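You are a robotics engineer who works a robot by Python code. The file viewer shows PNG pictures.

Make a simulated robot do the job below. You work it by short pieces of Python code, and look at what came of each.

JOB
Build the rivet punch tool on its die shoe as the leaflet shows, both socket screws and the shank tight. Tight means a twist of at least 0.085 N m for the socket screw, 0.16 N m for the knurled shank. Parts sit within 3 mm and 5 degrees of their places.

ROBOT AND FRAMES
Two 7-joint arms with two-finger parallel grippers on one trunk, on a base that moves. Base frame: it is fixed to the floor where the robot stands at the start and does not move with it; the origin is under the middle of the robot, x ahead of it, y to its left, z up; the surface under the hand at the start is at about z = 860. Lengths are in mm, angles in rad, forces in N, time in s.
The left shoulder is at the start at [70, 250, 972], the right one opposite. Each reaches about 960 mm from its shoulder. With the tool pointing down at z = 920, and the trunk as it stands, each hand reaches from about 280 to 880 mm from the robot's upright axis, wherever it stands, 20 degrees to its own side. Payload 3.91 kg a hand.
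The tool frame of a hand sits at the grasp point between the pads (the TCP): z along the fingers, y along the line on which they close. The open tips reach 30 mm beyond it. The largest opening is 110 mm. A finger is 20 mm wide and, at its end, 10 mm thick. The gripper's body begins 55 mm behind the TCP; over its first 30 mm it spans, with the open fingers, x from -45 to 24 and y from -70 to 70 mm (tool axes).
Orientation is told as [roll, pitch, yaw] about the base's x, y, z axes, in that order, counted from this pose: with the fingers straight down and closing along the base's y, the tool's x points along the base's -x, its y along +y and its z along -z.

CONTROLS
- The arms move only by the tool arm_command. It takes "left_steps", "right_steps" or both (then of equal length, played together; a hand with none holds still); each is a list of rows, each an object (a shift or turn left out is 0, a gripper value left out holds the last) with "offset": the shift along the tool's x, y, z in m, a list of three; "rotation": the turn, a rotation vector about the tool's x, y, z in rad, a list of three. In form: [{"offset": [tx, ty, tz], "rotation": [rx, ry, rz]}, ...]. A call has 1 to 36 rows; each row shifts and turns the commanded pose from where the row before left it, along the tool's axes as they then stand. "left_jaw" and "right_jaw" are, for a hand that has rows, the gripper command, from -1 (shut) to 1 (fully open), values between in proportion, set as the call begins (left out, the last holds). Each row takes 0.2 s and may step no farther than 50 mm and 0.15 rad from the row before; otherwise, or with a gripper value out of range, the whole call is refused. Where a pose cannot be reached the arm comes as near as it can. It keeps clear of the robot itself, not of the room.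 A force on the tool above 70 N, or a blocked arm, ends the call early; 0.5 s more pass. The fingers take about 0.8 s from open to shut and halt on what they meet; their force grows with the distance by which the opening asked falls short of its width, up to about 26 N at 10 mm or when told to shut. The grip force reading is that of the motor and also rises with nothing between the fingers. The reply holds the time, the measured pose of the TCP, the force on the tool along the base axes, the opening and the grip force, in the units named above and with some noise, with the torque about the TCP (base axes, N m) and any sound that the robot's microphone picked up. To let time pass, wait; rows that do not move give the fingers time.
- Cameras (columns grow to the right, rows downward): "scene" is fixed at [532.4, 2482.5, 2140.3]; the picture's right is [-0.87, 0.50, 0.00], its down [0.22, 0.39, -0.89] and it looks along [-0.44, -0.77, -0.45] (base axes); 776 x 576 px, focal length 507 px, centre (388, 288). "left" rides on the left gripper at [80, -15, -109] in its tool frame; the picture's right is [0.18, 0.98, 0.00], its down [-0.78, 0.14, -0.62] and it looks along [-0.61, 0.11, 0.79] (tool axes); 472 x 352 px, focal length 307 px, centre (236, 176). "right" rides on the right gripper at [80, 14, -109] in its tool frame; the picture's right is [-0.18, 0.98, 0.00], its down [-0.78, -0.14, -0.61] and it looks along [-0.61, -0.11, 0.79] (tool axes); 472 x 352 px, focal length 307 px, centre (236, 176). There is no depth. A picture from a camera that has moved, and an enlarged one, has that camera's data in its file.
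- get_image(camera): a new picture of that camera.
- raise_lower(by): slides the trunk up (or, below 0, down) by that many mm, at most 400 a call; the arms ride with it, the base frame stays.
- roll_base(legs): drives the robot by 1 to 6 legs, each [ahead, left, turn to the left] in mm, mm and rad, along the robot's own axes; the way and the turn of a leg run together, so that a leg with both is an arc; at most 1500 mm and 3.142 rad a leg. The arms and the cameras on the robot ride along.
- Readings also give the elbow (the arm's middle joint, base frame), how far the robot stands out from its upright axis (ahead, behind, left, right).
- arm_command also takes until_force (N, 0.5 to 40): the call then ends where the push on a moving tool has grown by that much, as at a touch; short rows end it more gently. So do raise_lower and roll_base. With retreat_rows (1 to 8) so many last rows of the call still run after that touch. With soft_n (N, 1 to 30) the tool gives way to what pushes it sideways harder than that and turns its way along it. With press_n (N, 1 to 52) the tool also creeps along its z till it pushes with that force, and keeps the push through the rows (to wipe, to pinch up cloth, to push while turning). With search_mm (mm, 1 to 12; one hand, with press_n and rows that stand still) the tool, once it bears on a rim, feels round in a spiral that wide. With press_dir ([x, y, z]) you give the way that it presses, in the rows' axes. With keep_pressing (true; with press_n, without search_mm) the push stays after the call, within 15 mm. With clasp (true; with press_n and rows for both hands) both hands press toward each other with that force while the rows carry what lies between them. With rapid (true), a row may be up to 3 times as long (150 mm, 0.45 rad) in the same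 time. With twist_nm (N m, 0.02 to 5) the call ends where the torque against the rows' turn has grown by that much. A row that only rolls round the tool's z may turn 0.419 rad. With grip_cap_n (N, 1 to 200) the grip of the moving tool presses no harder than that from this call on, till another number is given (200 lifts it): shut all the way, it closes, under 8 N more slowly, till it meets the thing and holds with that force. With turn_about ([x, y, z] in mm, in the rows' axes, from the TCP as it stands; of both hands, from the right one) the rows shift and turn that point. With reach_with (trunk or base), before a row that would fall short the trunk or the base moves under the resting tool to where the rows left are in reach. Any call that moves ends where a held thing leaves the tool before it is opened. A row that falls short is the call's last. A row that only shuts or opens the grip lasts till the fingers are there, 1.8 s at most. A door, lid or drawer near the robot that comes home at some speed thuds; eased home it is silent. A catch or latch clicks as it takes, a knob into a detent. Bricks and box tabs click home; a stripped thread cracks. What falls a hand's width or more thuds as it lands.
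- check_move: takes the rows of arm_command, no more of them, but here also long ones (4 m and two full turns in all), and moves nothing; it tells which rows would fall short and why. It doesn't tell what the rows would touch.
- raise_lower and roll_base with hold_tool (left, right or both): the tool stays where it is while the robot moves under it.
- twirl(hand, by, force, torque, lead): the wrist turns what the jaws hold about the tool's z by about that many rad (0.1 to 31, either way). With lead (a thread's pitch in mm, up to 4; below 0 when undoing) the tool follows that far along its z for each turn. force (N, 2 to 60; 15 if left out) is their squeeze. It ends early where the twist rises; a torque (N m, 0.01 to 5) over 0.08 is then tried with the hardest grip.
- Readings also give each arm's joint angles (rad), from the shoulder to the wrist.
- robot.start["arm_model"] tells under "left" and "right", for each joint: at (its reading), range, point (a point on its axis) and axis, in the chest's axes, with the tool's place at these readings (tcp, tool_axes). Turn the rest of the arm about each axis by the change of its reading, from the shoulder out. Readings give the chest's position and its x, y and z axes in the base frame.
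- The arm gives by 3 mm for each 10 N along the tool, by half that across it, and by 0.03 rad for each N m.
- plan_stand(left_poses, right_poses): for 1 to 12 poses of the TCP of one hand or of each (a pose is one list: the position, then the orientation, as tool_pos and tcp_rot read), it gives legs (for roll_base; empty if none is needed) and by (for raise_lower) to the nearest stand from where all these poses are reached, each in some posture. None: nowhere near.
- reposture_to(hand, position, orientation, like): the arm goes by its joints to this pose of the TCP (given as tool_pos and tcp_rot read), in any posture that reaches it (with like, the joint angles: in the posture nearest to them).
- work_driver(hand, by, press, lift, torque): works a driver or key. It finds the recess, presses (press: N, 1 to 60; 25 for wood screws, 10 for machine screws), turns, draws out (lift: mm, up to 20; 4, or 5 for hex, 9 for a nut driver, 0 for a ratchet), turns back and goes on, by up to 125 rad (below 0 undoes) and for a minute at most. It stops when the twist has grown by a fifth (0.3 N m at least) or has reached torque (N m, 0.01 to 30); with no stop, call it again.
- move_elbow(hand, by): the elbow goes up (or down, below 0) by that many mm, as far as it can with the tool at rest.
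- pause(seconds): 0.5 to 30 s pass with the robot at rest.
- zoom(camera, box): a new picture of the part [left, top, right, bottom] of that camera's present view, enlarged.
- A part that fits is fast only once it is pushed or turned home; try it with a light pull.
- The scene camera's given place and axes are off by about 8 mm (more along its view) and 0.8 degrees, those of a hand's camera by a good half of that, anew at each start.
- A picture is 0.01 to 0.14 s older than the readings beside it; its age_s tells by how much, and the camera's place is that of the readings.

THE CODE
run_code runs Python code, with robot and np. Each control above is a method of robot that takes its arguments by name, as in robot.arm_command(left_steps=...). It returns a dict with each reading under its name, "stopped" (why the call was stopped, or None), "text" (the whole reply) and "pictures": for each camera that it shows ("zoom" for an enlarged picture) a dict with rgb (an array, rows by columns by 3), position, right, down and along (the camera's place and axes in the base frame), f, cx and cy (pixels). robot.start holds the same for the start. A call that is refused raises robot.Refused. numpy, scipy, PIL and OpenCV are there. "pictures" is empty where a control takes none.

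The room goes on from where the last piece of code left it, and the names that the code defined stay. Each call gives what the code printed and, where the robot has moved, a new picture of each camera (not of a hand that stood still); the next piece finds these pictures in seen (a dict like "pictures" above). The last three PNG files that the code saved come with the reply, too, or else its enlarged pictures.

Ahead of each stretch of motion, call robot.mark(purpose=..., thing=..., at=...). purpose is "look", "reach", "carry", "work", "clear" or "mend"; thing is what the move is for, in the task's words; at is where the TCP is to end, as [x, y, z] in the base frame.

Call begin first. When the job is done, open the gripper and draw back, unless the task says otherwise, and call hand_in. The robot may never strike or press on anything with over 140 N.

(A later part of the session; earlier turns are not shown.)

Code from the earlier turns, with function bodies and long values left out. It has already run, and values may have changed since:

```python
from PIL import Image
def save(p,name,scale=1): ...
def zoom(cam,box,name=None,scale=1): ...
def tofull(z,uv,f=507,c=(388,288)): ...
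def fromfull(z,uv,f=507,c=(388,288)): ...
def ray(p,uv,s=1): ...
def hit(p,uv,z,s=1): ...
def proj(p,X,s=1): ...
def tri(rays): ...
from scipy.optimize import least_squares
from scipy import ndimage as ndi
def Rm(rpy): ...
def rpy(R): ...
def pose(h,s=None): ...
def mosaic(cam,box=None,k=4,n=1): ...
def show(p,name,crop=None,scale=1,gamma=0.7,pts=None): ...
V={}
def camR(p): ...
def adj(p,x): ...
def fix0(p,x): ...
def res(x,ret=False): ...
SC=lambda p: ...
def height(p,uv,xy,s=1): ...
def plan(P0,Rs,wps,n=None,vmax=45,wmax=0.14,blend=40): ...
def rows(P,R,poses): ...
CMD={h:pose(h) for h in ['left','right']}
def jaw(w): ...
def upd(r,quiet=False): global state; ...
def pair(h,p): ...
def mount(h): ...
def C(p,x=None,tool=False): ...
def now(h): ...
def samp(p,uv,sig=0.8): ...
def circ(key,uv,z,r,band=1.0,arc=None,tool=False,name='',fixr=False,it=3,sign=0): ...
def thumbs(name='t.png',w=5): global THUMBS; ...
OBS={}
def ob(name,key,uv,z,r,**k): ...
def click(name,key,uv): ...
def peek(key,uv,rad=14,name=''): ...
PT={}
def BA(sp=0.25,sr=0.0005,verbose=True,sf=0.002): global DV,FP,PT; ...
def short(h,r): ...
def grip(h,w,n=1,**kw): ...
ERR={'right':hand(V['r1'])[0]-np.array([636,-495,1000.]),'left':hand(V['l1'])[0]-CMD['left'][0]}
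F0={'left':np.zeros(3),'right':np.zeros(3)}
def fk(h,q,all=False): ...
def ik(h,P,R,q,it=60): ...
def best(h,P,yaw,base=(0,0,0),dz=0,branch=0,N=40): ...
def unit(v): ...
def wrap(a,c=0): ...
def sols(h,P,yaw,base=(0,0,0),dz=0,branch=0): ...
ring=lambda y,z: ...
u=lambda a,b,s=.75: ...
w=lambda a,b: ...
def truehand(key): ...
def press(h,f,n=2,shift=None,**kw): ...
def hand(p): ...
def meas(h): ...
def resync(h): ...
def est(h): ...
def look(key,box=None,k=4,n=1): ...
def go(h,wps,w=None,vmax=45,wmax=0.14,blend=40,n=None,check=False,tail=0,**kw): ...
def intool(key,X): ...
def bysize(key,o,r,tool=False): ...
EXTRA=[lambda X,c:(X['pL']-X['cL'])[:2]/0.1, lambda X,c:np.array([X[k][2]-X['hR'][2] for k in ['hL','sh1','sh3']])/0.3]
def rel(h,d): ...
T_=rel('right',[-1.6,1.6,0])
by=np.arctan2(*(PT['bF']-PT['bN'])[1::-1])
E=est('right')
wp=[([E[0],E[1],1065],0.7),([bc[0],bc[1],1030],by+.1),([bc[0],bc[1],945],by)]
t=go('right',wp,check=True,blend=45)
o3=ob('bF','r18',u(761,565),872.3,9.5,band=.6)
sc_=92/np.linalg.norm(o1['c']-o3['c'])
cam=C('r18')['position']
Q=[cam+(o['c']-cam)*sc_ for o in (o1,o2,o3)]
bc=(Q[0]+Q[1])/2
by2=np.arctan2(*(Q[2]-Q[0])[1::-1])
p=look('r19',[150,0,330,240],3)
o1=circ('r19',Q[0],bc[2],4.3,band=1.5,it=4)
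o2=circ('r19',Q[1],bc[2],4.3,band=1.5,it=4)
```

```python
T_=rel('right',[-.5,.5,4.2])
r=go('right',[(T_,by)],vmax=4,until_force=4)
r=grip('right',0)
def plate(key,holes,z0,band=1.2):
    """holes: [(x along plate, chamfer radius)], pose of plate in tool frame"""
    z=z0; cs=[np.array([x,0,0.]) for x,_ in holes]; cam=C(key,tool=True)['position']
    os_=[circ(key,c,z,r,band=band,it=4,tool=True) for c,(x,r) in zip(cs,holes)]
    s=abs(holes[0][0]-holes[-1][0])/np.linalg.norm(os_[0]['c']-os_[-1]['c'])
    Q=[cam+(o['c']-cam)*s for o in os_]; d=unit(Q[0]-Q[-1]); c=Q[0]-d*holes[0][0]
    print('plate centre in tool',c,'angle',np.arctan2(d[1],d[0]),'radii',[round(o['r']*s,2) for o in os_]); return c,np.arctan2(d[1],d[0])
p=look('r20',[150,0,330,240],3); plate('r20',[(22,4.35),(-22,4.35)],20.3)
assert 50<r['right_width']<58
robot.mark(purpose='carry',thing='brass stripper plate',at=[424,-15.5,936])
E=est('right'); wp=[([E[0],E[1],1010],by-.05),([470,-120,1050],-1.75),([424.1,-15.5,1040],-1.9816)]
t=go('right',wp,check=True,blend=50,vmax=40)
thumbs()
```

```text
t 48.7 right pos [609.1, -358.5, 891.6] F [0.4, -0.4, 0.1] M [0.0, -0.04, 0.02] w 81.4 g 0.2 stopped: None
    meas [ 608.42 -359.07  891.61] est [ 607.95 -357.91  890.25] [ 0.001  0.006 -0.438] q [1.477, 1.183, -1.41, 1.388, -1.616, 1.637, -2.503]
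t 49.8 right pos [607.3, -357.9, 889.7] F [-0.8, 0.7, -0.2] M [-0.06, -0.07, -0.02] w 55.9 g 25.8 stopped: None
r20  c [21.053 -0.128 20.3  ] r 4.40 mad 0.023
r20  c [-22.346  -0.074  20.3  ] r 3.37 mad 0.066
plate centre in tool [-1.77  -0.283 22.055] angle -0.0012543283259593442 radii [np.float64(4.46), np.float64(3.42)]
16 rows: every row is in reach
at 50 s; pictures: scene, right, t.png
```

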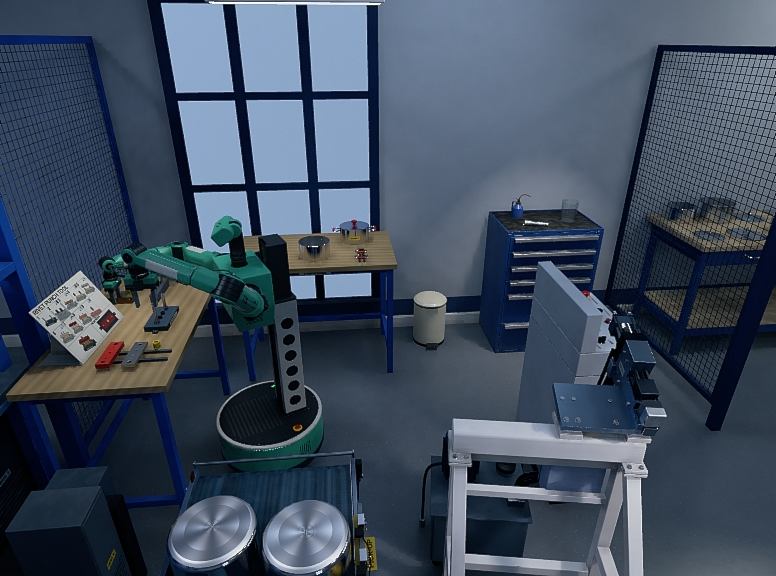

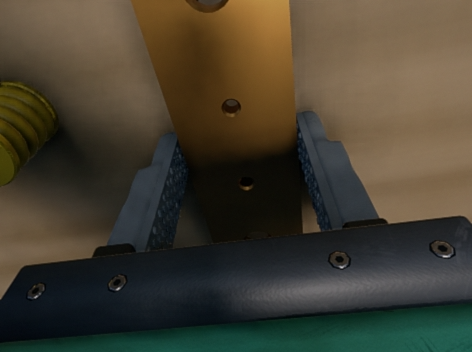

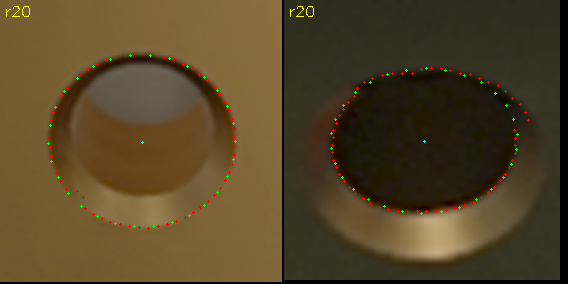

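```python
wp=[([E[0],E[1],1010],by-.05),([470,-120,1052],-1.75),([424.1,-15.5,1038],-1.9816)]
r=go('right',wp,blend=50,vmax=40)
look('r21'); show(V['r21'],'a.png',scale=.75,pts=[proj(C('r21'),np.array([PT[k] for k in ['sh1','sh3','rk1','rk2','rk1b','lc','hL','hR']]))]);
```

```text
t 53.6 right pos [427.6, -15.6, 1038.9] F [0.2, -1.0, -8.9] M [0.01, 0.01, -0.02] w 55.9 g 25.9 stopped: None
    meas [ 427.43  -15.8  1039.41] est [ 424.1  -15.5 1038. ] [ 0.002  0.004 -1.978] q [1.806, 0.925, -1.353, 2.192, -1.216, 1.806, 0.162]
at 54 s; pictures: scene, right, a.png
```

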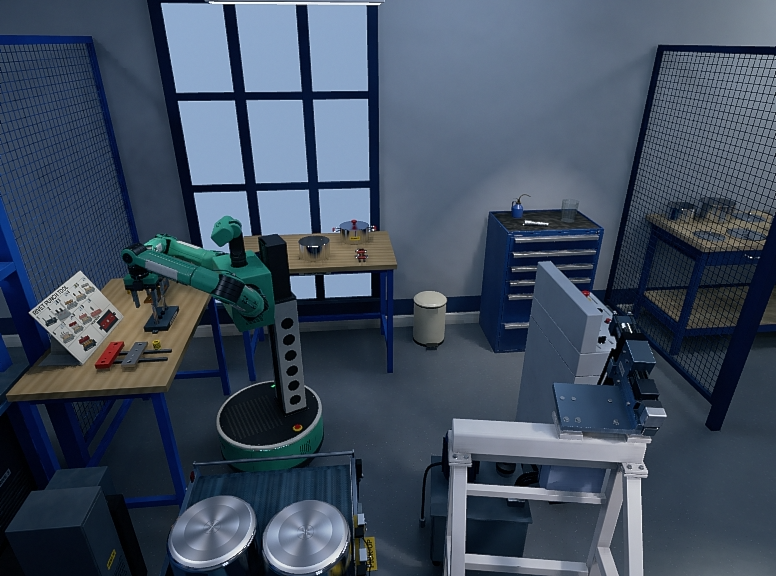

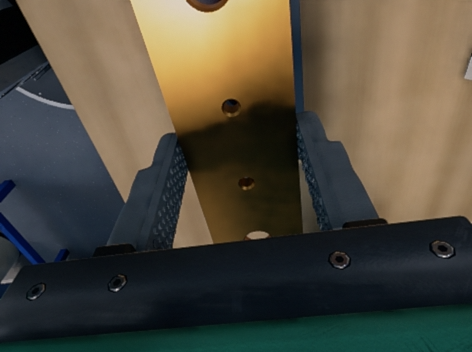

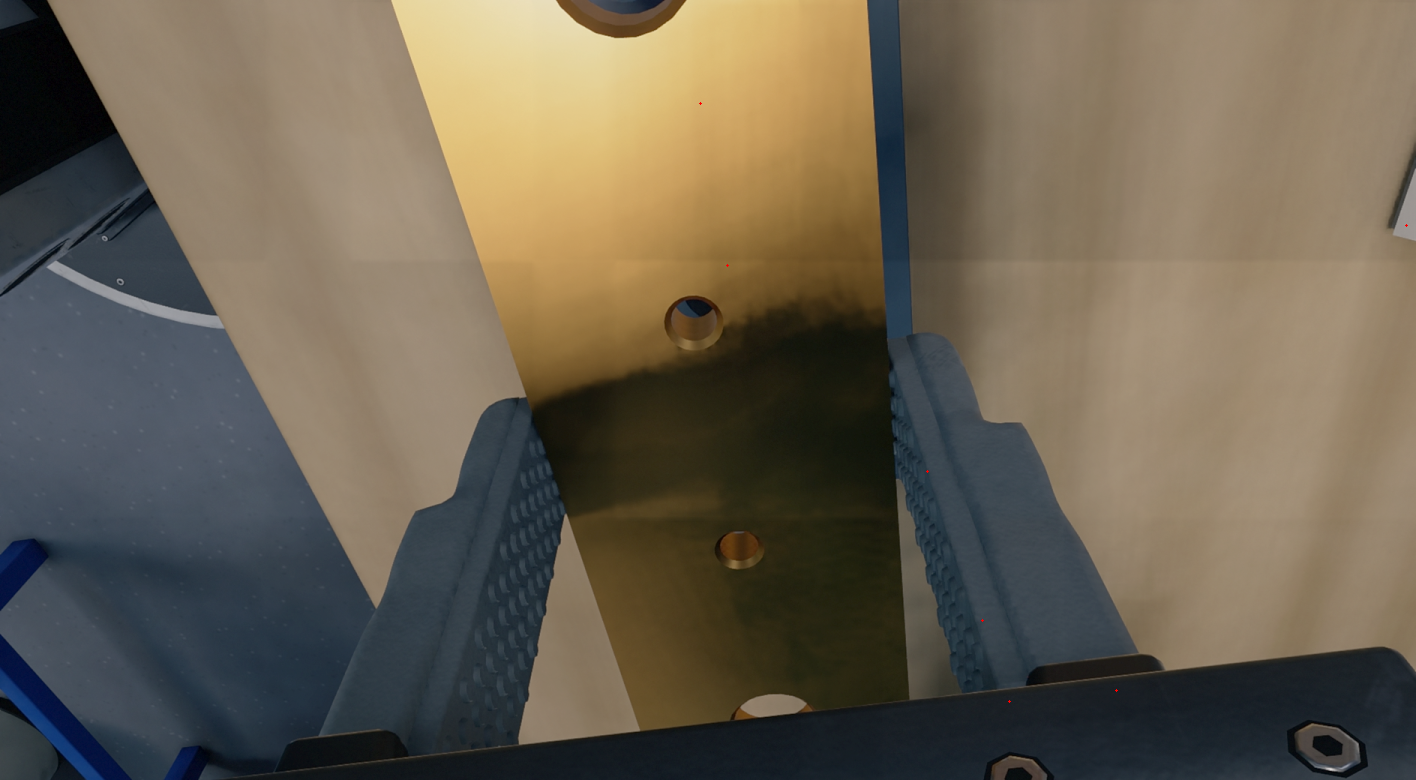

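```python
def edge(key,A,B,band=5,n=40,tool=False,it=2):
    """find straight level edge near 3D segment A-B; returns refined A,B"""
    p=C(key,tool=tool); A=np.array(A,float); B=np.array(B,float)
    for k in range(it):
        d=unit(B-A); nr=np.array([-d[1],d[0],0]); s=np.linspace(0,1,n); t=np.linspace(-band,band,81)/(1 if k==0 else 3)
        Pn=A+(B-A)*s[:,None]; I=samp(V[key],proj(p,Pn[:,None]+nr*t[None,:,None]))
        g=ndi.gaussian_filter(np.linalg.norm(np.gradient(I,axis=1),axis=-1),(.7,1.2)); e=t[g.argmax(1)]
        f=least_squares(lambda x:x[0]*(1-s)+x[1]*s-e,[np.median(e)]*2,loss='cauchy',f_scale=.1); A=A+nr*f.x[0]; B=B+nr*f.x[1]
    return A,B,round(float(np.median(np.abs(f.fun))),3)
# shoe frame from several views
for key,a,b in [('r7',u(888,12),u(1024,405)),('r15',u(368,40),u(650,362)),('r15',u(868,8),u(1068,365)),('r7',u(408,10),u(632,365))]:
    A,B,m=edge(key,hit(C(key),a,889.6),hit(C(key),b,889.6),band=1.5); print(key,'shoe edge angle %.4f'%np.arctan((B-A)[0]/(B-A)[1]),m)
SA=0.4108; SS=np.array([np.sin(SA),np.cos(SA),0]); NN=np.array([np.cos(SA),-np.sin(SA),0]); MID=np.array([424.1,-15.5,0])
sn=lambda X:np.array([(np.array(X)-MID)@SS,(np.array(X)-MID)@NN,X[2]])
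print('sh1',sn(PT['sh1']),'sh3',sn(PT['sh3']),'lc',sn(PT['lc']))
A,B,m=edge('r21',hit(C('r21'),u(899,10),889.6),hit(C('r21'),u(912,325),889.6),band=1.5); print('now',sn(A),sn(B),m)
print('lc now',sn(hit(C('r21'),u(1393,235),867.3)))
plate('r21',[(22,4.35),(-22,4.35)],19.3,band=.6)
circ('r21',(70,0,0),19.3,9.5,band=.6,arc=(-45,45),tool=True,fixr=True)
print('meas',sn(V['r21']['meas']))
thumbs()
a=zoom('right',[170,0,248,58]); show(a,'a.png',scale=2)
a=zoom('scene',[105,255,235,352]); show(a,'b.png',scale=1.5);
```

```text
r7 shoe edge angle 0.4124 0.016
r15 shoe edge angle 0.4123 0.015
r15 shoe edge angle 0.4135 0.028
r7 shoe edge angle 0.4124 0.012
sh1 [-104.682   54.508  889.62 ] sh3 [104.697 -54.546 889.709] lc [-54.894 204.858 866.052]
now [ 34.403  51.471 889.6  ] [-50.073  51.481 889.6  ] 0.018
lc now [-56.805 200.755 867.3  ]
r21  c [21.581 -0.    19.3  ] r 4.38 mad 0.012
r21  c [-22.595  -0.146  19.3  ] r 4.36 mad 0.032
plate centre in tool [-0.183 -0.021 18.798] angle 0.003305846176451158 radii [np.float64(4.37), np.float64(4.34)]
r21  c [69.723  0.143 19.3  ] r 9.50 mad 0.024
meas [   1.051    3.171 1039.412]
at 54 s; pictures: t.png, a.png, b.png
```

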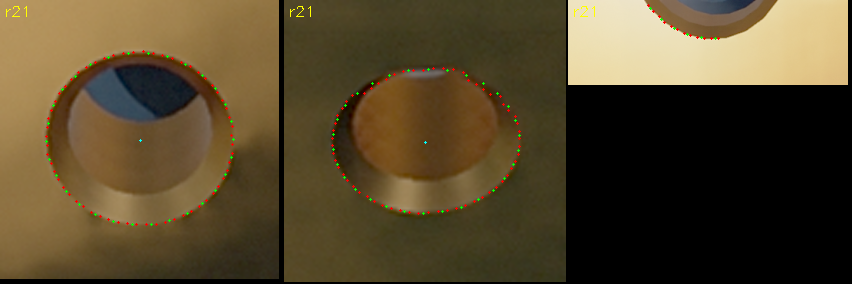

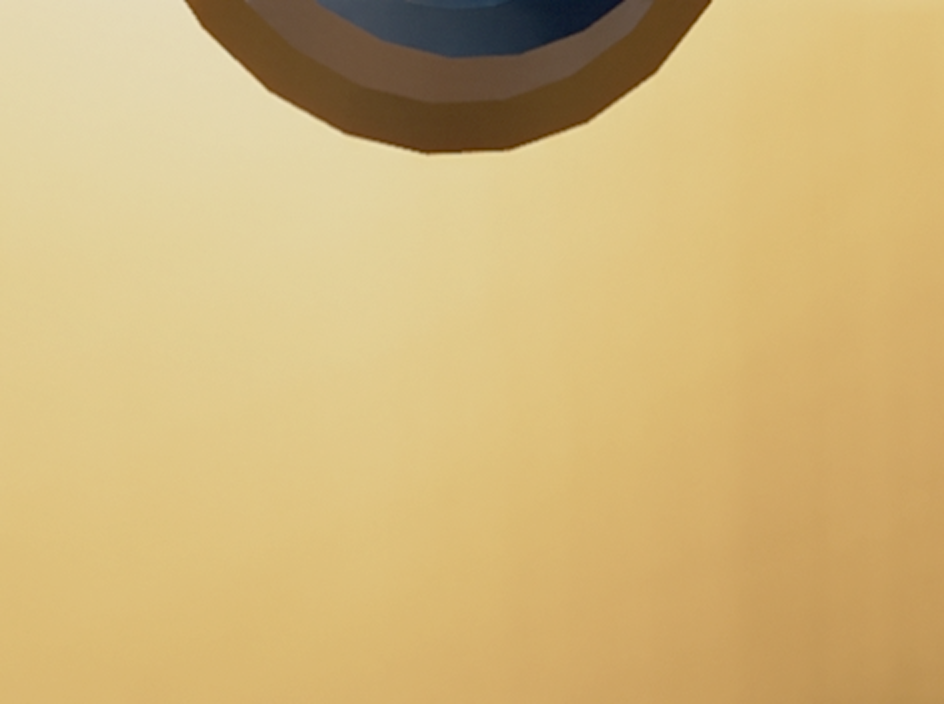

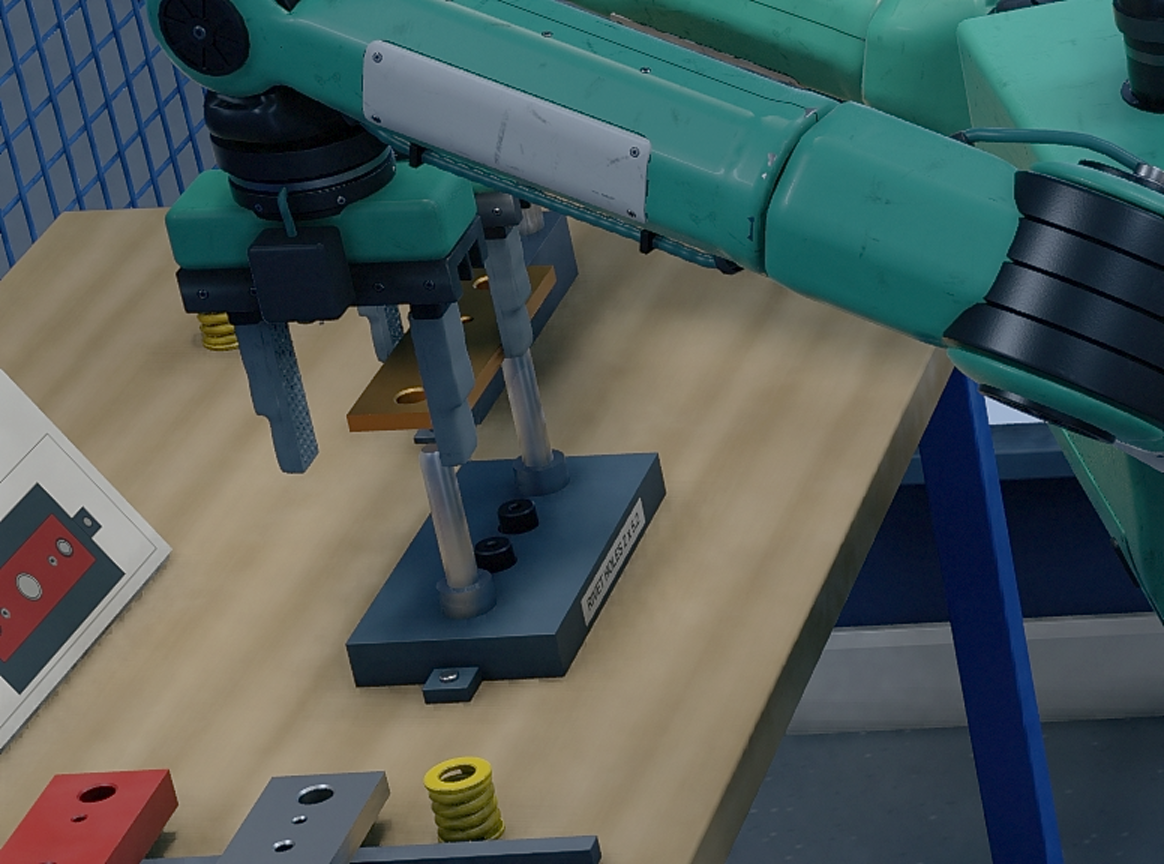

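```python
SA=0.4126; SS=np.array([np.sin(SA),np.cos(SA),0]); NN=np.array([np.cos(SA),-np.sin(SA),0]); ZZ=np.array([0,0,1.])
W_=lambda s,n,z:MID+s*SS+n*NN+z*ZZ
ERR['right']=W_(1.3,3.1,1039.3)-CMD['right'][0]; F0['right']=np.array([0,0,-8.6])
r=go('right',[(W_(.2,0,1026),-1.983),(W_(.2,0,1003),-1.983)],vmax=5,blend=3,until_force=7)
if not r['stopped']:
    r=go('right',[(W_(.2,0,928),-1.983)],vmax=10,until_force=10)
```

```text
t 56.0 right pos [422.1, -15.3, 1010.7] F [2.3, -2.2, -7.2] M [-0.02, -0.04, -0.17] w 55.9 g 25.8 stopped: stopped in row 10 (right hand): the force on the tool changed by as much as was asked; the commanded pose now lies on the row's line, as far along as the tool got
    ["stopped in row 10 (right hand): the force on the tool changed by as much as was asked; the commanded pose now lies on the row's line, as far along as the tool got"]
    meas [ 422.76  -14.98 1010.35] est [ 424.18  -15.32 1010.36] [ 0.006  0.003 -1.992] q [1.756, 0.944, -1.374, 2.241, -1.274, 1.768, 0.187]
at 56 s; pictures: scene, right
```

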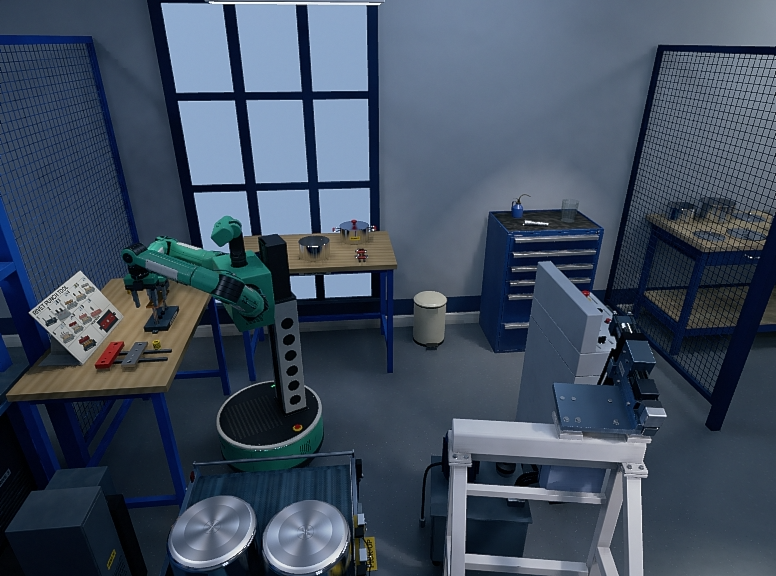

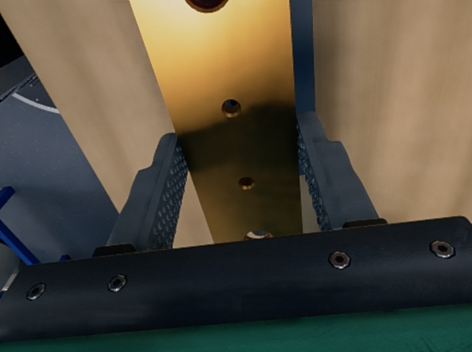

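```python
look('r22',[270,0,350,125],4)
A,B,m=edge('r22',W_(30,56,889),W_(-35,56,889),band=3.5); a,b=sn(A),sn(B); print(a,b,m)
sl=(a[1]-b[1])/(a[0]-b[0]); n0=a[1]-sl*a[0]; print('hand n error',54.8-n0,'slope',sl,rpy(V['r22']['hand'][1]))
dn=np.clip(n0-54.8,0.8,2.2)+0.3
r=go('right',[(W_(.2,dn,1010.3),-1.984),(W_(.2,dn,995),-1.984)],vmax=4,blend=1,until_force=8)
if not r['stopped']:
    print('F s,n',sn(np.array(r['right_force'])+MID))
    r=go('right',[(W_(.2,dn,928),-1.984)],vmax=10,until_force=10)
```

```text
[ 30.     56.311 889.   ] [-35.     56.435 889.   ] 0.017
hand n error -1.5682229112532369 slope -0.0019071797197695462 [ 0.006  0.003 -1.992]
t 57.7 right pos [424.3, -16.2, 994.6] F [1.1, -2.1, -7.2] M [-0.12, -0.01, 0.19] w 55.9 g 25.8 stopped: None
    meas [424.45 -15.86 995.01] est [425.53 -16.01 995.  ] [ 0.006  0.002 -1.982] q [1.728, 0.949, -1.386, 2.253, -1.307, 1.751, 0.178]
F s,n [-1.483  1.85  -7.2  ]
t 61.2 right pos [424.1, -16.2, 934.8] F [-0.1, -1.8, -5.6] M [0.0, -0.03, -0.03] w 55.9 g 26.0 stopped: stopped in row 9 (right hand): the force on the tool changed by as much as was asked; the commanded pose now lies on the row's line, as far along as the tool got
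    ["stopped in row 9 (right hand): the force on the tool changed by as much as was asked; the commanded pose now lies on the row's line, as far along as the tool got"]
    meas [424.16 -15.87 934.87] est [425.85 -16.06 934.87] [-0.    -0.003 -1.981] q [1.611, 0.963, -1.443, 2.288, -1.45, 1.679, 0.173]
at 61 s; pictures: scene, right, 362_zoom.png, 363_zoom.png
```

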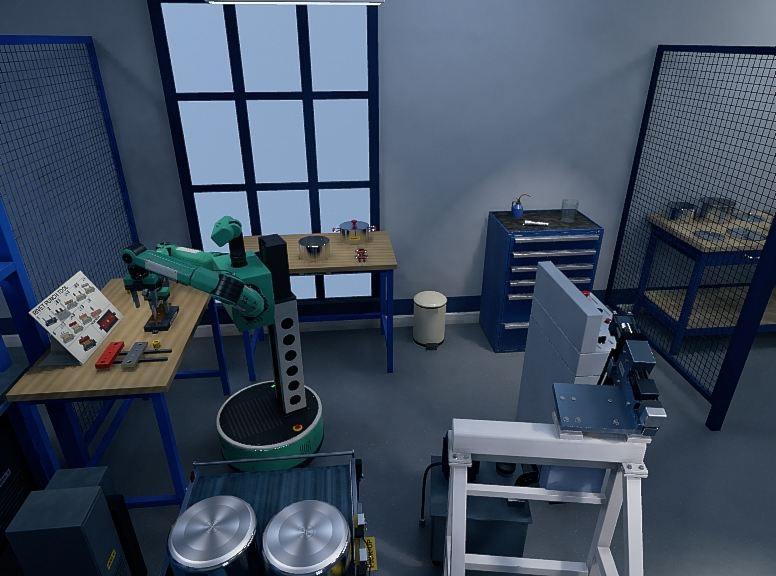

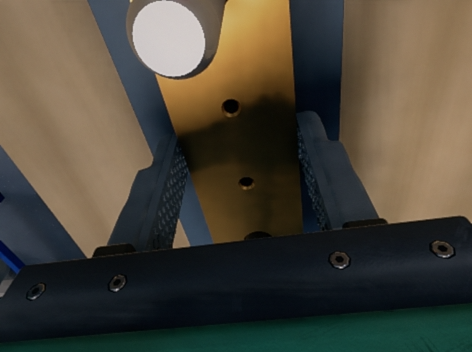

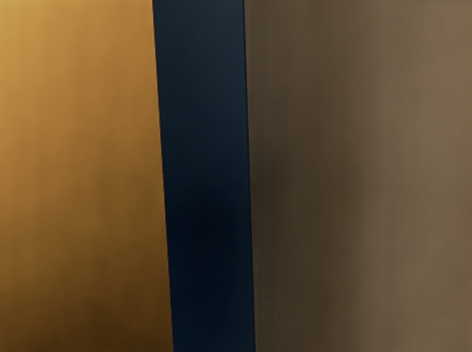

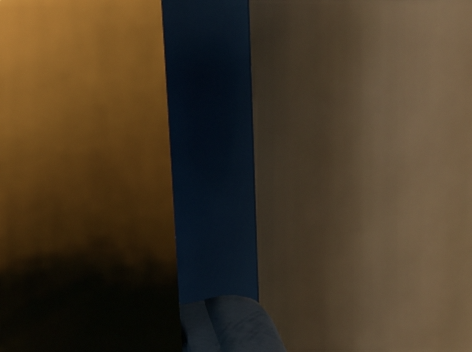

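```python
def go2(wl,wr,jl=None,jr=None,vmax=45,wmax=.14,blend=40,check=False,**kw):
    W={'left':wl,'right':wr}
    mk=lambda h,n=None:plan(*CMD[h],[(np.array(p,float)-ERR[h],o) for p,o in W[h]],n=n,vmax=vmax,wmax=wmax,blend=blend)
    n=max(len(mk(h)) for h in W); ps={h:mk(h,n) for h in W}; a={h+'_steps':rows(*CMD[h],ps[h]) for h in W}
    if check: t=robot.check_move(**a)['text']; print(n,'rows:',t); return t
    if jl is not None: a['left_jaw']=jaw(jl)
    if jr is not None: a['right_jaw']=jaw(jr)
    r=upd(robot.arm_command(**a,**kw),True)
    for h in W:
        short(h,r); P,R=meas(h); dist=np.linalg.norm(ps[h][-1][0]-CMD[h][0])
        if r['stopped']: resync(h)
        else: CMD[h]=ps[h][-1]; ERR[h]=ERR[h]+(0.7 if dist>120 else .25)*(P-est(h))
        print('    meas',P.round(2),'est',est(h).round(2),rpy(R).round(4),'q',r.get(h+'_joint angles'))
    return r
o=ob('spL','l0',(1277,82),900,15.7,band=1.5,arc=(-90,90)); sl_=o['c']; THUMBS=[]
ERR['right']=np.array([424.4,-15.7,934.9])-CMD['right'][0]; F0['right']=np.zeros(3)
wr=[(W_(0,0,1062),-1.983),([535.6,-434,1030],-1.9),([535.6,-434,946],-1.9)]
wl=[([sl_[0],sl_[1]+10,1040],1.16),([sl_[0],sl_[1],946],1.16)]
t=go2(wl,wr,check=True)
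if 'every row' in t:
    robot.mark(purpose='clear',thing='brass stripper plate',at=W_(0,0,1062).tolist())
    grip('right',68)
    robot.mark(purpose='reach',thing='the two yellow springs',at=[535.6,-434,908])
    go2(wl,wr)
    look('r23',[160,50,320,175],3); look('l2')
    show(V['l2'],'a.png',scale=.75)
    oR=ob('spR','r23',(535.6,-434,0),900,15.7,band=3,arc=(-85,85),it=5); oL=ob('spL','l2',sl_,900,15.7,band=3.5,arc=(-85,85),it=5)
    print(intool('r23',oR['c']),intool('l2',oL['c'])); thumbs()
```

```text
l0 spL c [481.121 244.88  900.   ] r 16.01 mad 0.055
16 rows: every row is in reach
t 62.5 right pos [424.9, -15.3, 933.6] F [0.5, -0.6, -0.3] M [-0.01, -0.02, 0.01] w 68.1 g 0.1 stopped: None
t 66.8 left pos [481.9, 242.8, 944.8] F [-0.2, 0.1, -0.4] M [0.0, -0.02, 0.01] w 55.9 g 0.0 stopped: None
    meas [482.61 241.9  945.59] est [482.16 242.79 945.71] [-0.003  0.002  1.159] q [2.244, 0.321, -2.157, 1.965, -1.047, 1.068, -0.668]
t 66.8 right pos [534.3, -433.7, 944.3] F [-1.5, 0.2, -1.1] M [0.02, 0.06, 0.03] w 68.1 g 0.0 stopped: None
    meas [ 534.04 -433.73  944.66] est [ 534.51 -433.81  945.06] [-0.003  0.002 -1.905] q [1.618, 1.384, -1.459, 1.459, -1.58, 1.726, -1.162]
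r23 spR c [ 536.552 -434.928  900.   ] r 15.72 mad 0.051
l2 spL c [480.646 245.644 900.   ] r 15.93 mad 0.002
[-0.474  2.437 45.056] [-2.078  2.66  45.7  ]
at 67 s; pictures: scene, right, left, a.png, t.png
```

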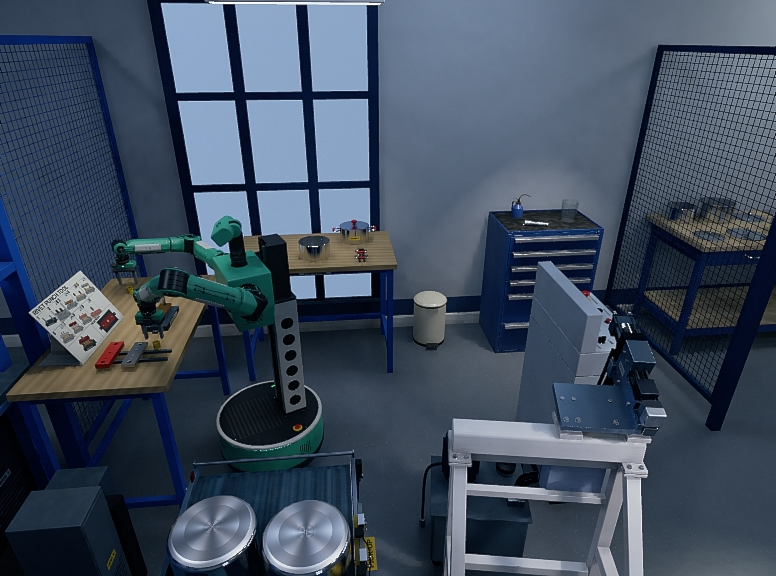

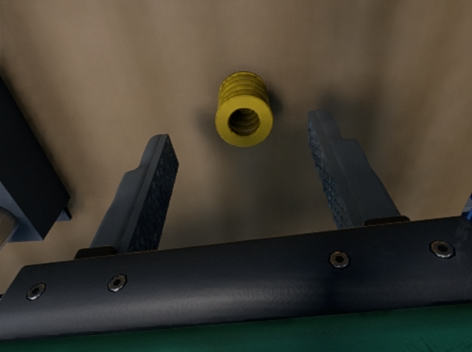

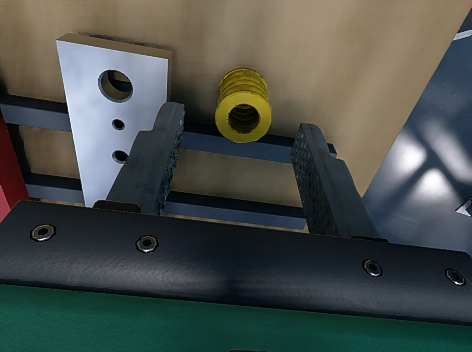

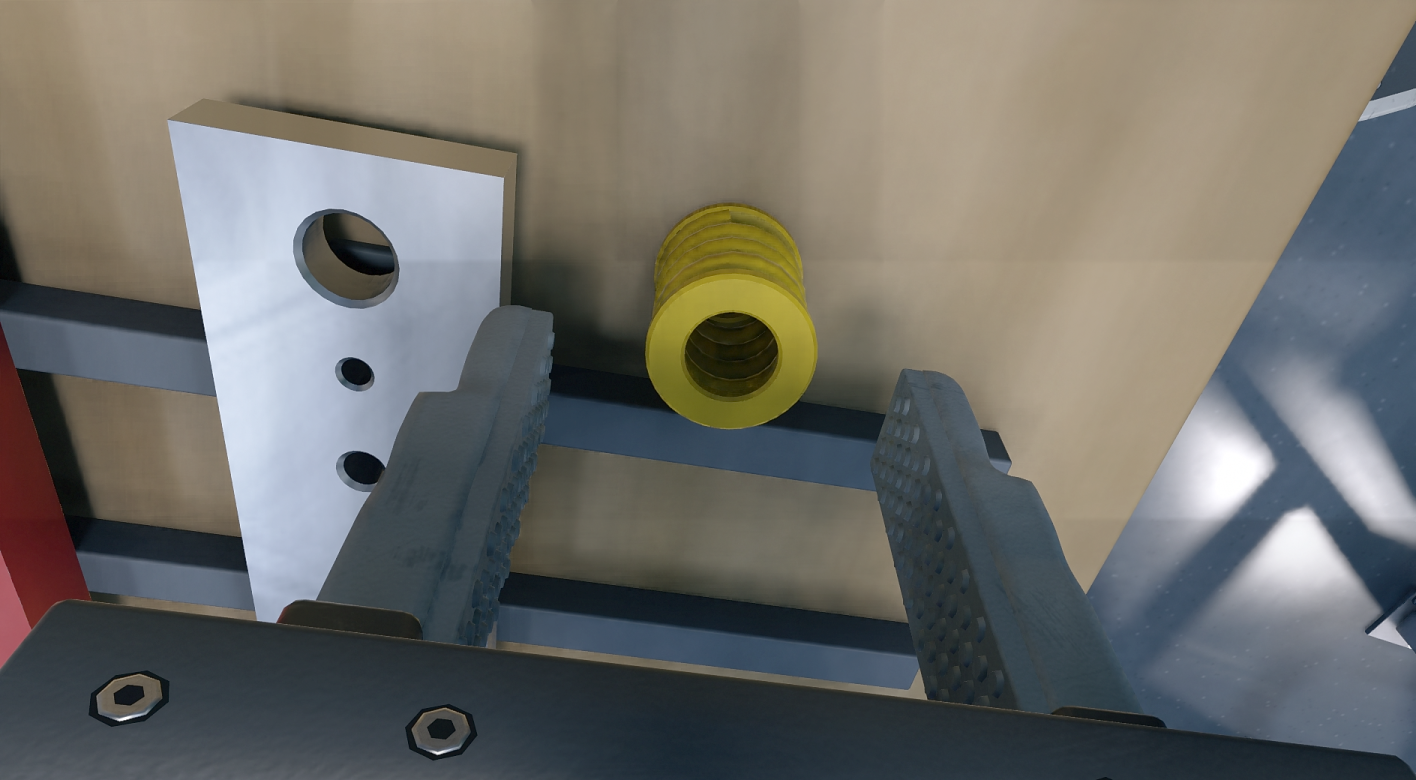

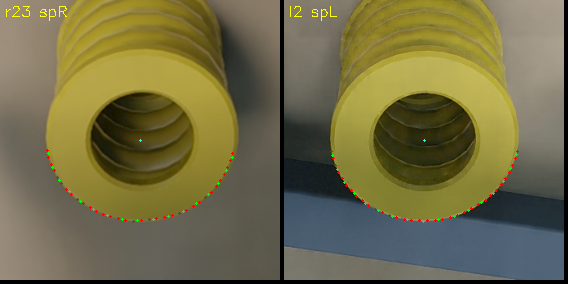

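```python
ob('gR','l2',u(346,258),891,9.5,band=.6); ob('gsR','l2',u(355,375),891,4.2,band=.5)
ob('gR','l0',(1143,203),891,9.5,band=.6)
for k,uv,rr_ in [('gL',(453,266),9.5),('gpL',(453,142),5.3),('gsL',(453,207),4.1)]: ob(k,'l1',uv,891,rr_,band=.45)
for k in ['gL','gpL','gsL','gsR','gR']: OBS[k]['l0']['sig']=.7
for k,key,uv in [('gc2','l2',u(168,120)),('gc3','l2',u(504,178)),('gc2','l0',(1076,226)),('gc3','l0',(1162,134.5))]: click(k,key,uv); peek(key,uv,name=k)
EXTRA.append(lambda X,c:np.array([(np.linalg.norm(X['gL']-X['gR'])-140)/.2,(np.linalg.norm(X['gc2']-X['gc3'])-56)/.2,(np.linalg.norm(X['bN']-X['bF'])-140)/.2,(np.linalg.norm(X['sh1']-X['sh3'])-np.hypot(210,110)+.3)/.3]))
EXTRA.append(lambda X,c:np.array([X[k][2]-X['gR'][2] for k in ['gL','gc','gc2','gc3']])/0.3)
BA(sp=1.0,sr=.0015,verbose=['hL','hR','pL','cL','sh1','sh3','lc','spL','spR','gR','gL','gsR','gsL','gc','gc2','gc3','rc'])
print({k:DV[k][3:] for k in ['l0','l1','l2','r23']})
print('spring sizes',[(v,round(o['rr']*(C(v)['position'][2]+DV[v][5]-PT[k][2]),2)) for k in ['spL','spR'] for v,o in OBS[k].items()])
dL=intool('l2',bysize('l2',oL,15.72)); dR=intool('r23',bysize('r23',oR,15.72)); print(dL,dR)
print(sn(PT['spL']),sn(PT['gc3']))
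thumbs()
```

```text
l2 gR c [545.619 214.769 891.   ] r 9.42 mad 0.015
l2 gsR c [555.056 236.558 891.   ] r 3.79 mad 0.020
l0 gR c [546.29  213.601 891.   ] r 9.38 mad 0.079
l1 gL c [601.751 339.668 891.   ] r 9.45 mad 0.028
l1 gpL c [582.773 295.871 891.   ] r 5.36 mad 0.036
l1 gsL c [592.314 317.8   891.   ] r 3.70 mad 0.055
cost 27.6 finger [ 9.63   0.608 27.471] [0.054 0.118 1.594]
right [ 3.57  -1.612 -2.315  0.575 -1.442  2.343 -0.02 ] sd [1.4 1.8 1.3 0.4 0.3 1.6 1.7]
left [-2.831 -1.533  6.767 -4.126 -1.222  1.062 -0.521] sd [1.8 2.7 1.4 0.5 0.4 1.6 1.8]
fing [0.14, 0.13, 0.07, 0.19, 0.04, 0.08, 0.07, 0.04, 0.02, 0.08, 0.11, 0.12, 0.09, 0.01]
gL [602.93 343.08 887.54] {'l0': 0.13, 'l1': 0.02}
gR [546.9  214.83 888.57] {'l0': 0.1, 'l2': 0.01}
gsL [593.09 320.7  888.4 ] {'l0': 0.11, 'l1': 0.02}
gsR [556.52 236.85 888.46] {'l0': 0.68, 'l2': 0.06}
gc [636.18 349.64 889.38] {'l0': 0.23, 'l1': 0.12}
rc [681.35 330.14 896.97] {'l0': 0.05, 'l1': 0.03}
lc [ 589.93 -148.12  867.06] {'l0': 0.08, 'r0': 0.1, 'r15': 0.08}
hL [432.65   4.58 889.3 ] {'r7': 0.0, 'r8': 0.0}
hR [415.07 -35.78 889.23] {'r7': 0.06, 'r15': 0.24, 'r16': 0.15}
pL [451.9   48.61 988.28] {'r7': 0.03, 'r8f': 0.03, 'r9f': 0.06, 'r15': 0.1}
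spR [ 535.8  -433.96  900.26] {'r6': 0.09, 'r0': 0.21, 'r18': 0.05, 'r23': 0.05}
sh1 [ 432.23 -133.58  889.05] {'r7': 0.04, 'r8f': 0.03, 'r15': 0.06}
cL [451.85  48.64 905.36] {'r8f': 0.01, 'r15': 0.02}
sh3 [415.72 102.59 889.08] {'r8f': 0.01, 'r15': 0.02}
spL [481.26 246.   897.9 ] {'l0': 0.06, 'l2': 0.02}
gc2 [564.12 185.14 888.96] {'l2': 0.21, 'l0': 0.57}
gc3 [513.1  207.71 888.85] {'l2': 0.05, 'l0': 0.15}
{'l0': array([-0.666, -0.489,  0.369]), 'l1': array([-0.274,  1.138,  0.178]), 'l2': array([ 0.413, -0.378, -0.74 ]), 'r23': array([-0.755,  0.699, -0.144])}
spring sizes [('l0', np.float64(16.09)), ('l2', np.float64(16.05)), ('r6', np.float64(15.66)), ('r0', np.float64(15.74)), ('r18', np.float64(15.6)), ('r23', np.float64(15.69))]
[-1.209  2.447 43.856] [-0.423  2.435 44.935]
[262.482 -52.495 897.898] [240.172  -7.973 888.854]
at 67 s; pictures: t.png
```

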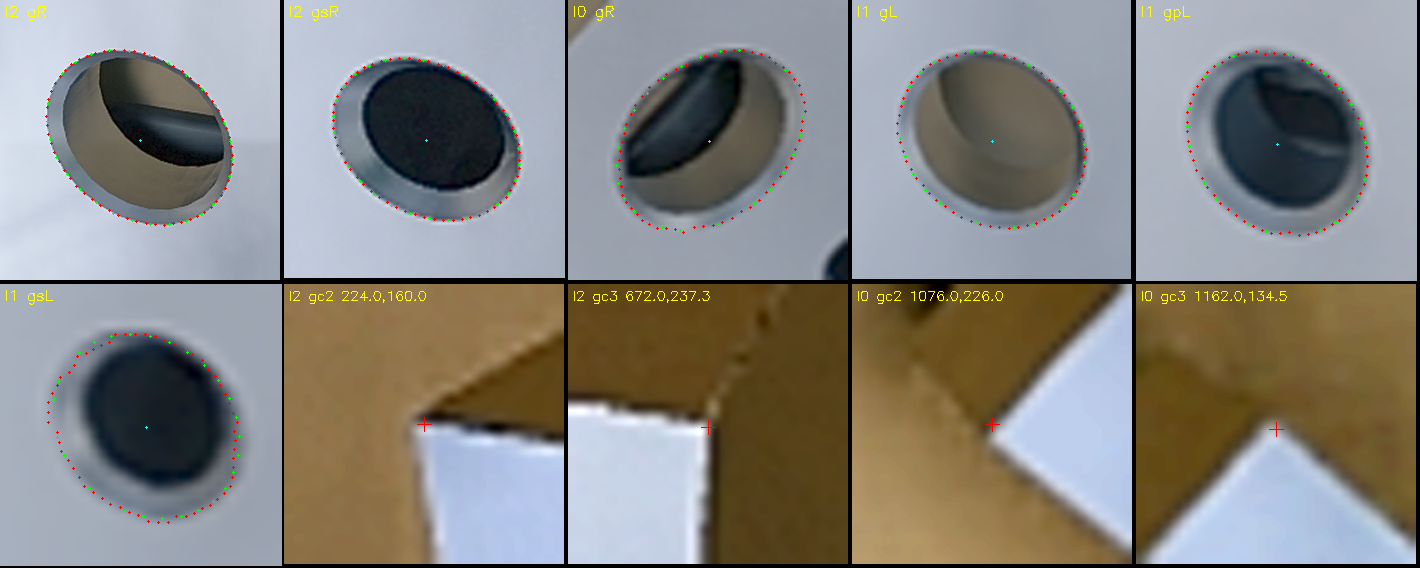

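```python
for k,key,uv in [('gc2','l2',(223,159.6)),('gc3','l2',(672,236.7)),('gc2','l0',(1075.5,227.5)),('gc3','l0',(1162,133.3))]: click(k,key,uv)
r=go2([([480.85,246.4,932],1.16),([480.85,246.4,909],1.16)],[([536.5,-434.7,932],-1.9),([536.5,-434.7,909],-1.9)],jl=48,jr=52,vmax=12,blend=6,until_force=5)
look('r24',[160,90,320,210],3); look('l3',[160,90,320,210],3)
oR=circ('r24',(0,0,0),10,15.8,band=2.5,arc=(-85,85),it=5,tool=True); oL=circ('l3',(0,0,0),10,15.8,band=2.5,arc=(-85,85),it=5,tool=True)
if not r['stopped'] and max(np.linalg.norm(o['c'][:2]) for o in (oR,oL))<2.5 and max(abs(o['r']-15.8) for o in (oR,oL))<.6:
    r=upd(robot.arm_command(left_steps=[{}],right_steps=[{}],left_jaw=-1,right_jaw=-1),True); short('left',r); short('right',r)
    look('r25',[160,90,320,210],4); look('l4',[160,90,320,210],4)
    for k in ['r25','l4']:
        circ(k,(0,0,0),10,15.8,band=1.5,arc=(-60,60),it=5,tool=True)
    Image.fromarray(np.hstack([show(V['r25'],None),show(V['l4'],None)])).save('a.png')
thumbs()
```

```text
t 68.7 left pos [480.4, 243.6, 907.6] F [-0.1, 0.6, 0.7] M [-0.03, 0.0, -0.01] w 48.0 g 0.1 stopped: None
    meas [480.64 243.94 908.67] est [480.8  245.78 908.92] [-0.001  0.002  1.158] q [2.194, 0.307, -2.196, 1.988, -1.117, 1.009, -0.627]
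t 68.7 right pos [536.6, -435.2, 908.6] F [0.7, 0.6, 0.2] M [-0.01, -0.01, 0.0] w 51.7 g 0.1 stopped: None
    meas [ 536.03 -435.03  909.39] est [ 536.38 -434.78  909.1 ] [-0.004  0.003 -1.904] q [1.557, 1.386, -1.478, 1.459, -1.58, 1.649, -1.166]
r24  c [-0.035  0.09  10.   ] r 15.92 mad 0.049
l3  c [-0.267 -0.614 10.   ] r 15.92 mad 0.003
t 69.5 left pos [480.2, 243.6, 907.8] F [0.2, 0.6, 0.7] M [0.03, -0.01, -0.01] w 30.9 g 25.5 stopped: None
t 69.5 right pos [535.1, -434.4, 908.6] F [-0.7, 1.0, -0.2] M [0.01, 0.01, 0.02] w 31.5 g 25.9 stopped: None
r25  c [-0.317 -0.075 10.   ] r 15.58 mad 0.005
l4  c [-0.672  0.059 10.   ] r 16.03 mad 0.004
at 69 s; pictures: scene, right, left, a.png, t.png
```

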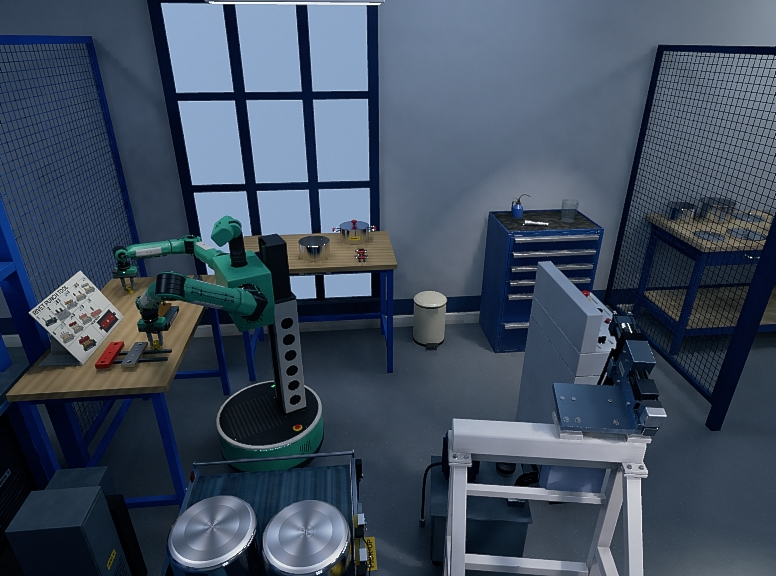

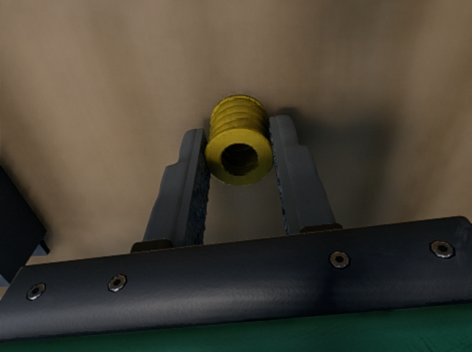

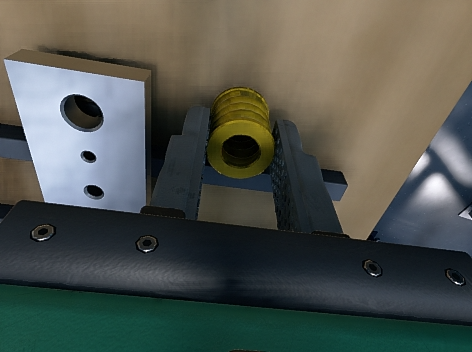

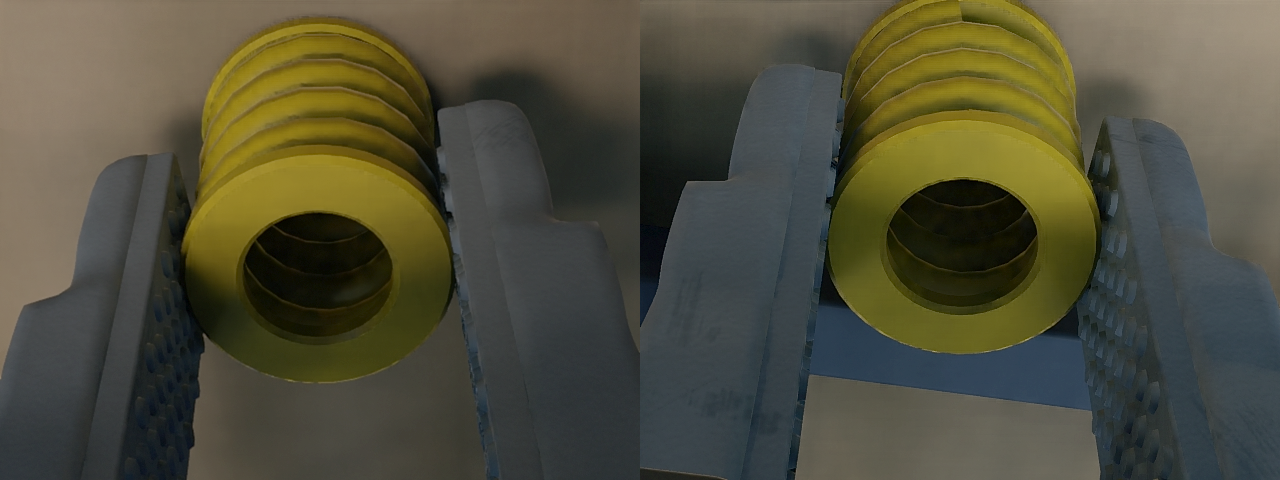

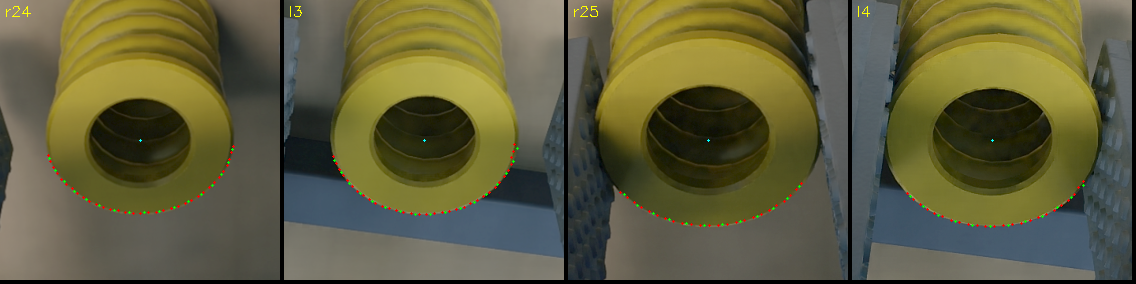

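```python
E=est('right'); wp=[([E[0],E[1],1020],-1.9),(W_(-95,18,1082),-1.98),(W_(-70,0,1076),-1.983)]
t=go('right',wp,check=True,blend=70)
assert 'every row' in t
robot.mark(purpose='carry',thing='yellow spring for the right post',at=W_(-70,0,961).tolist())
go('right',wp,blend=70)
p=look('r26',[130,0,350,160],4); show(p,'a.png',scale=1.3,pts=[proj(C('r26'),np.array([W_(-70,0,982),W_(-22,0,915.5),W_(-105,55,889),W_(-105,-55,889)]))]);
```

```text
13 rows: every row is in reach
t 73.2 right pos [397.2, -82.3, 1073.8] F [0.6, 0.2, -1.2] M [0.0, 0.01, 0.01] w 31.5 g 26.3 stopped: None
    meas [ 397.55  -80.8  1074.06] est [ 397.09  -80.45 1074.64] [-0.005  0.002 -1.985] q [1.909, 1.107, -1.34, 2.222, -1.107, 1.885, 0.052]
at 73 s; pictures: scene, right, a.png
```

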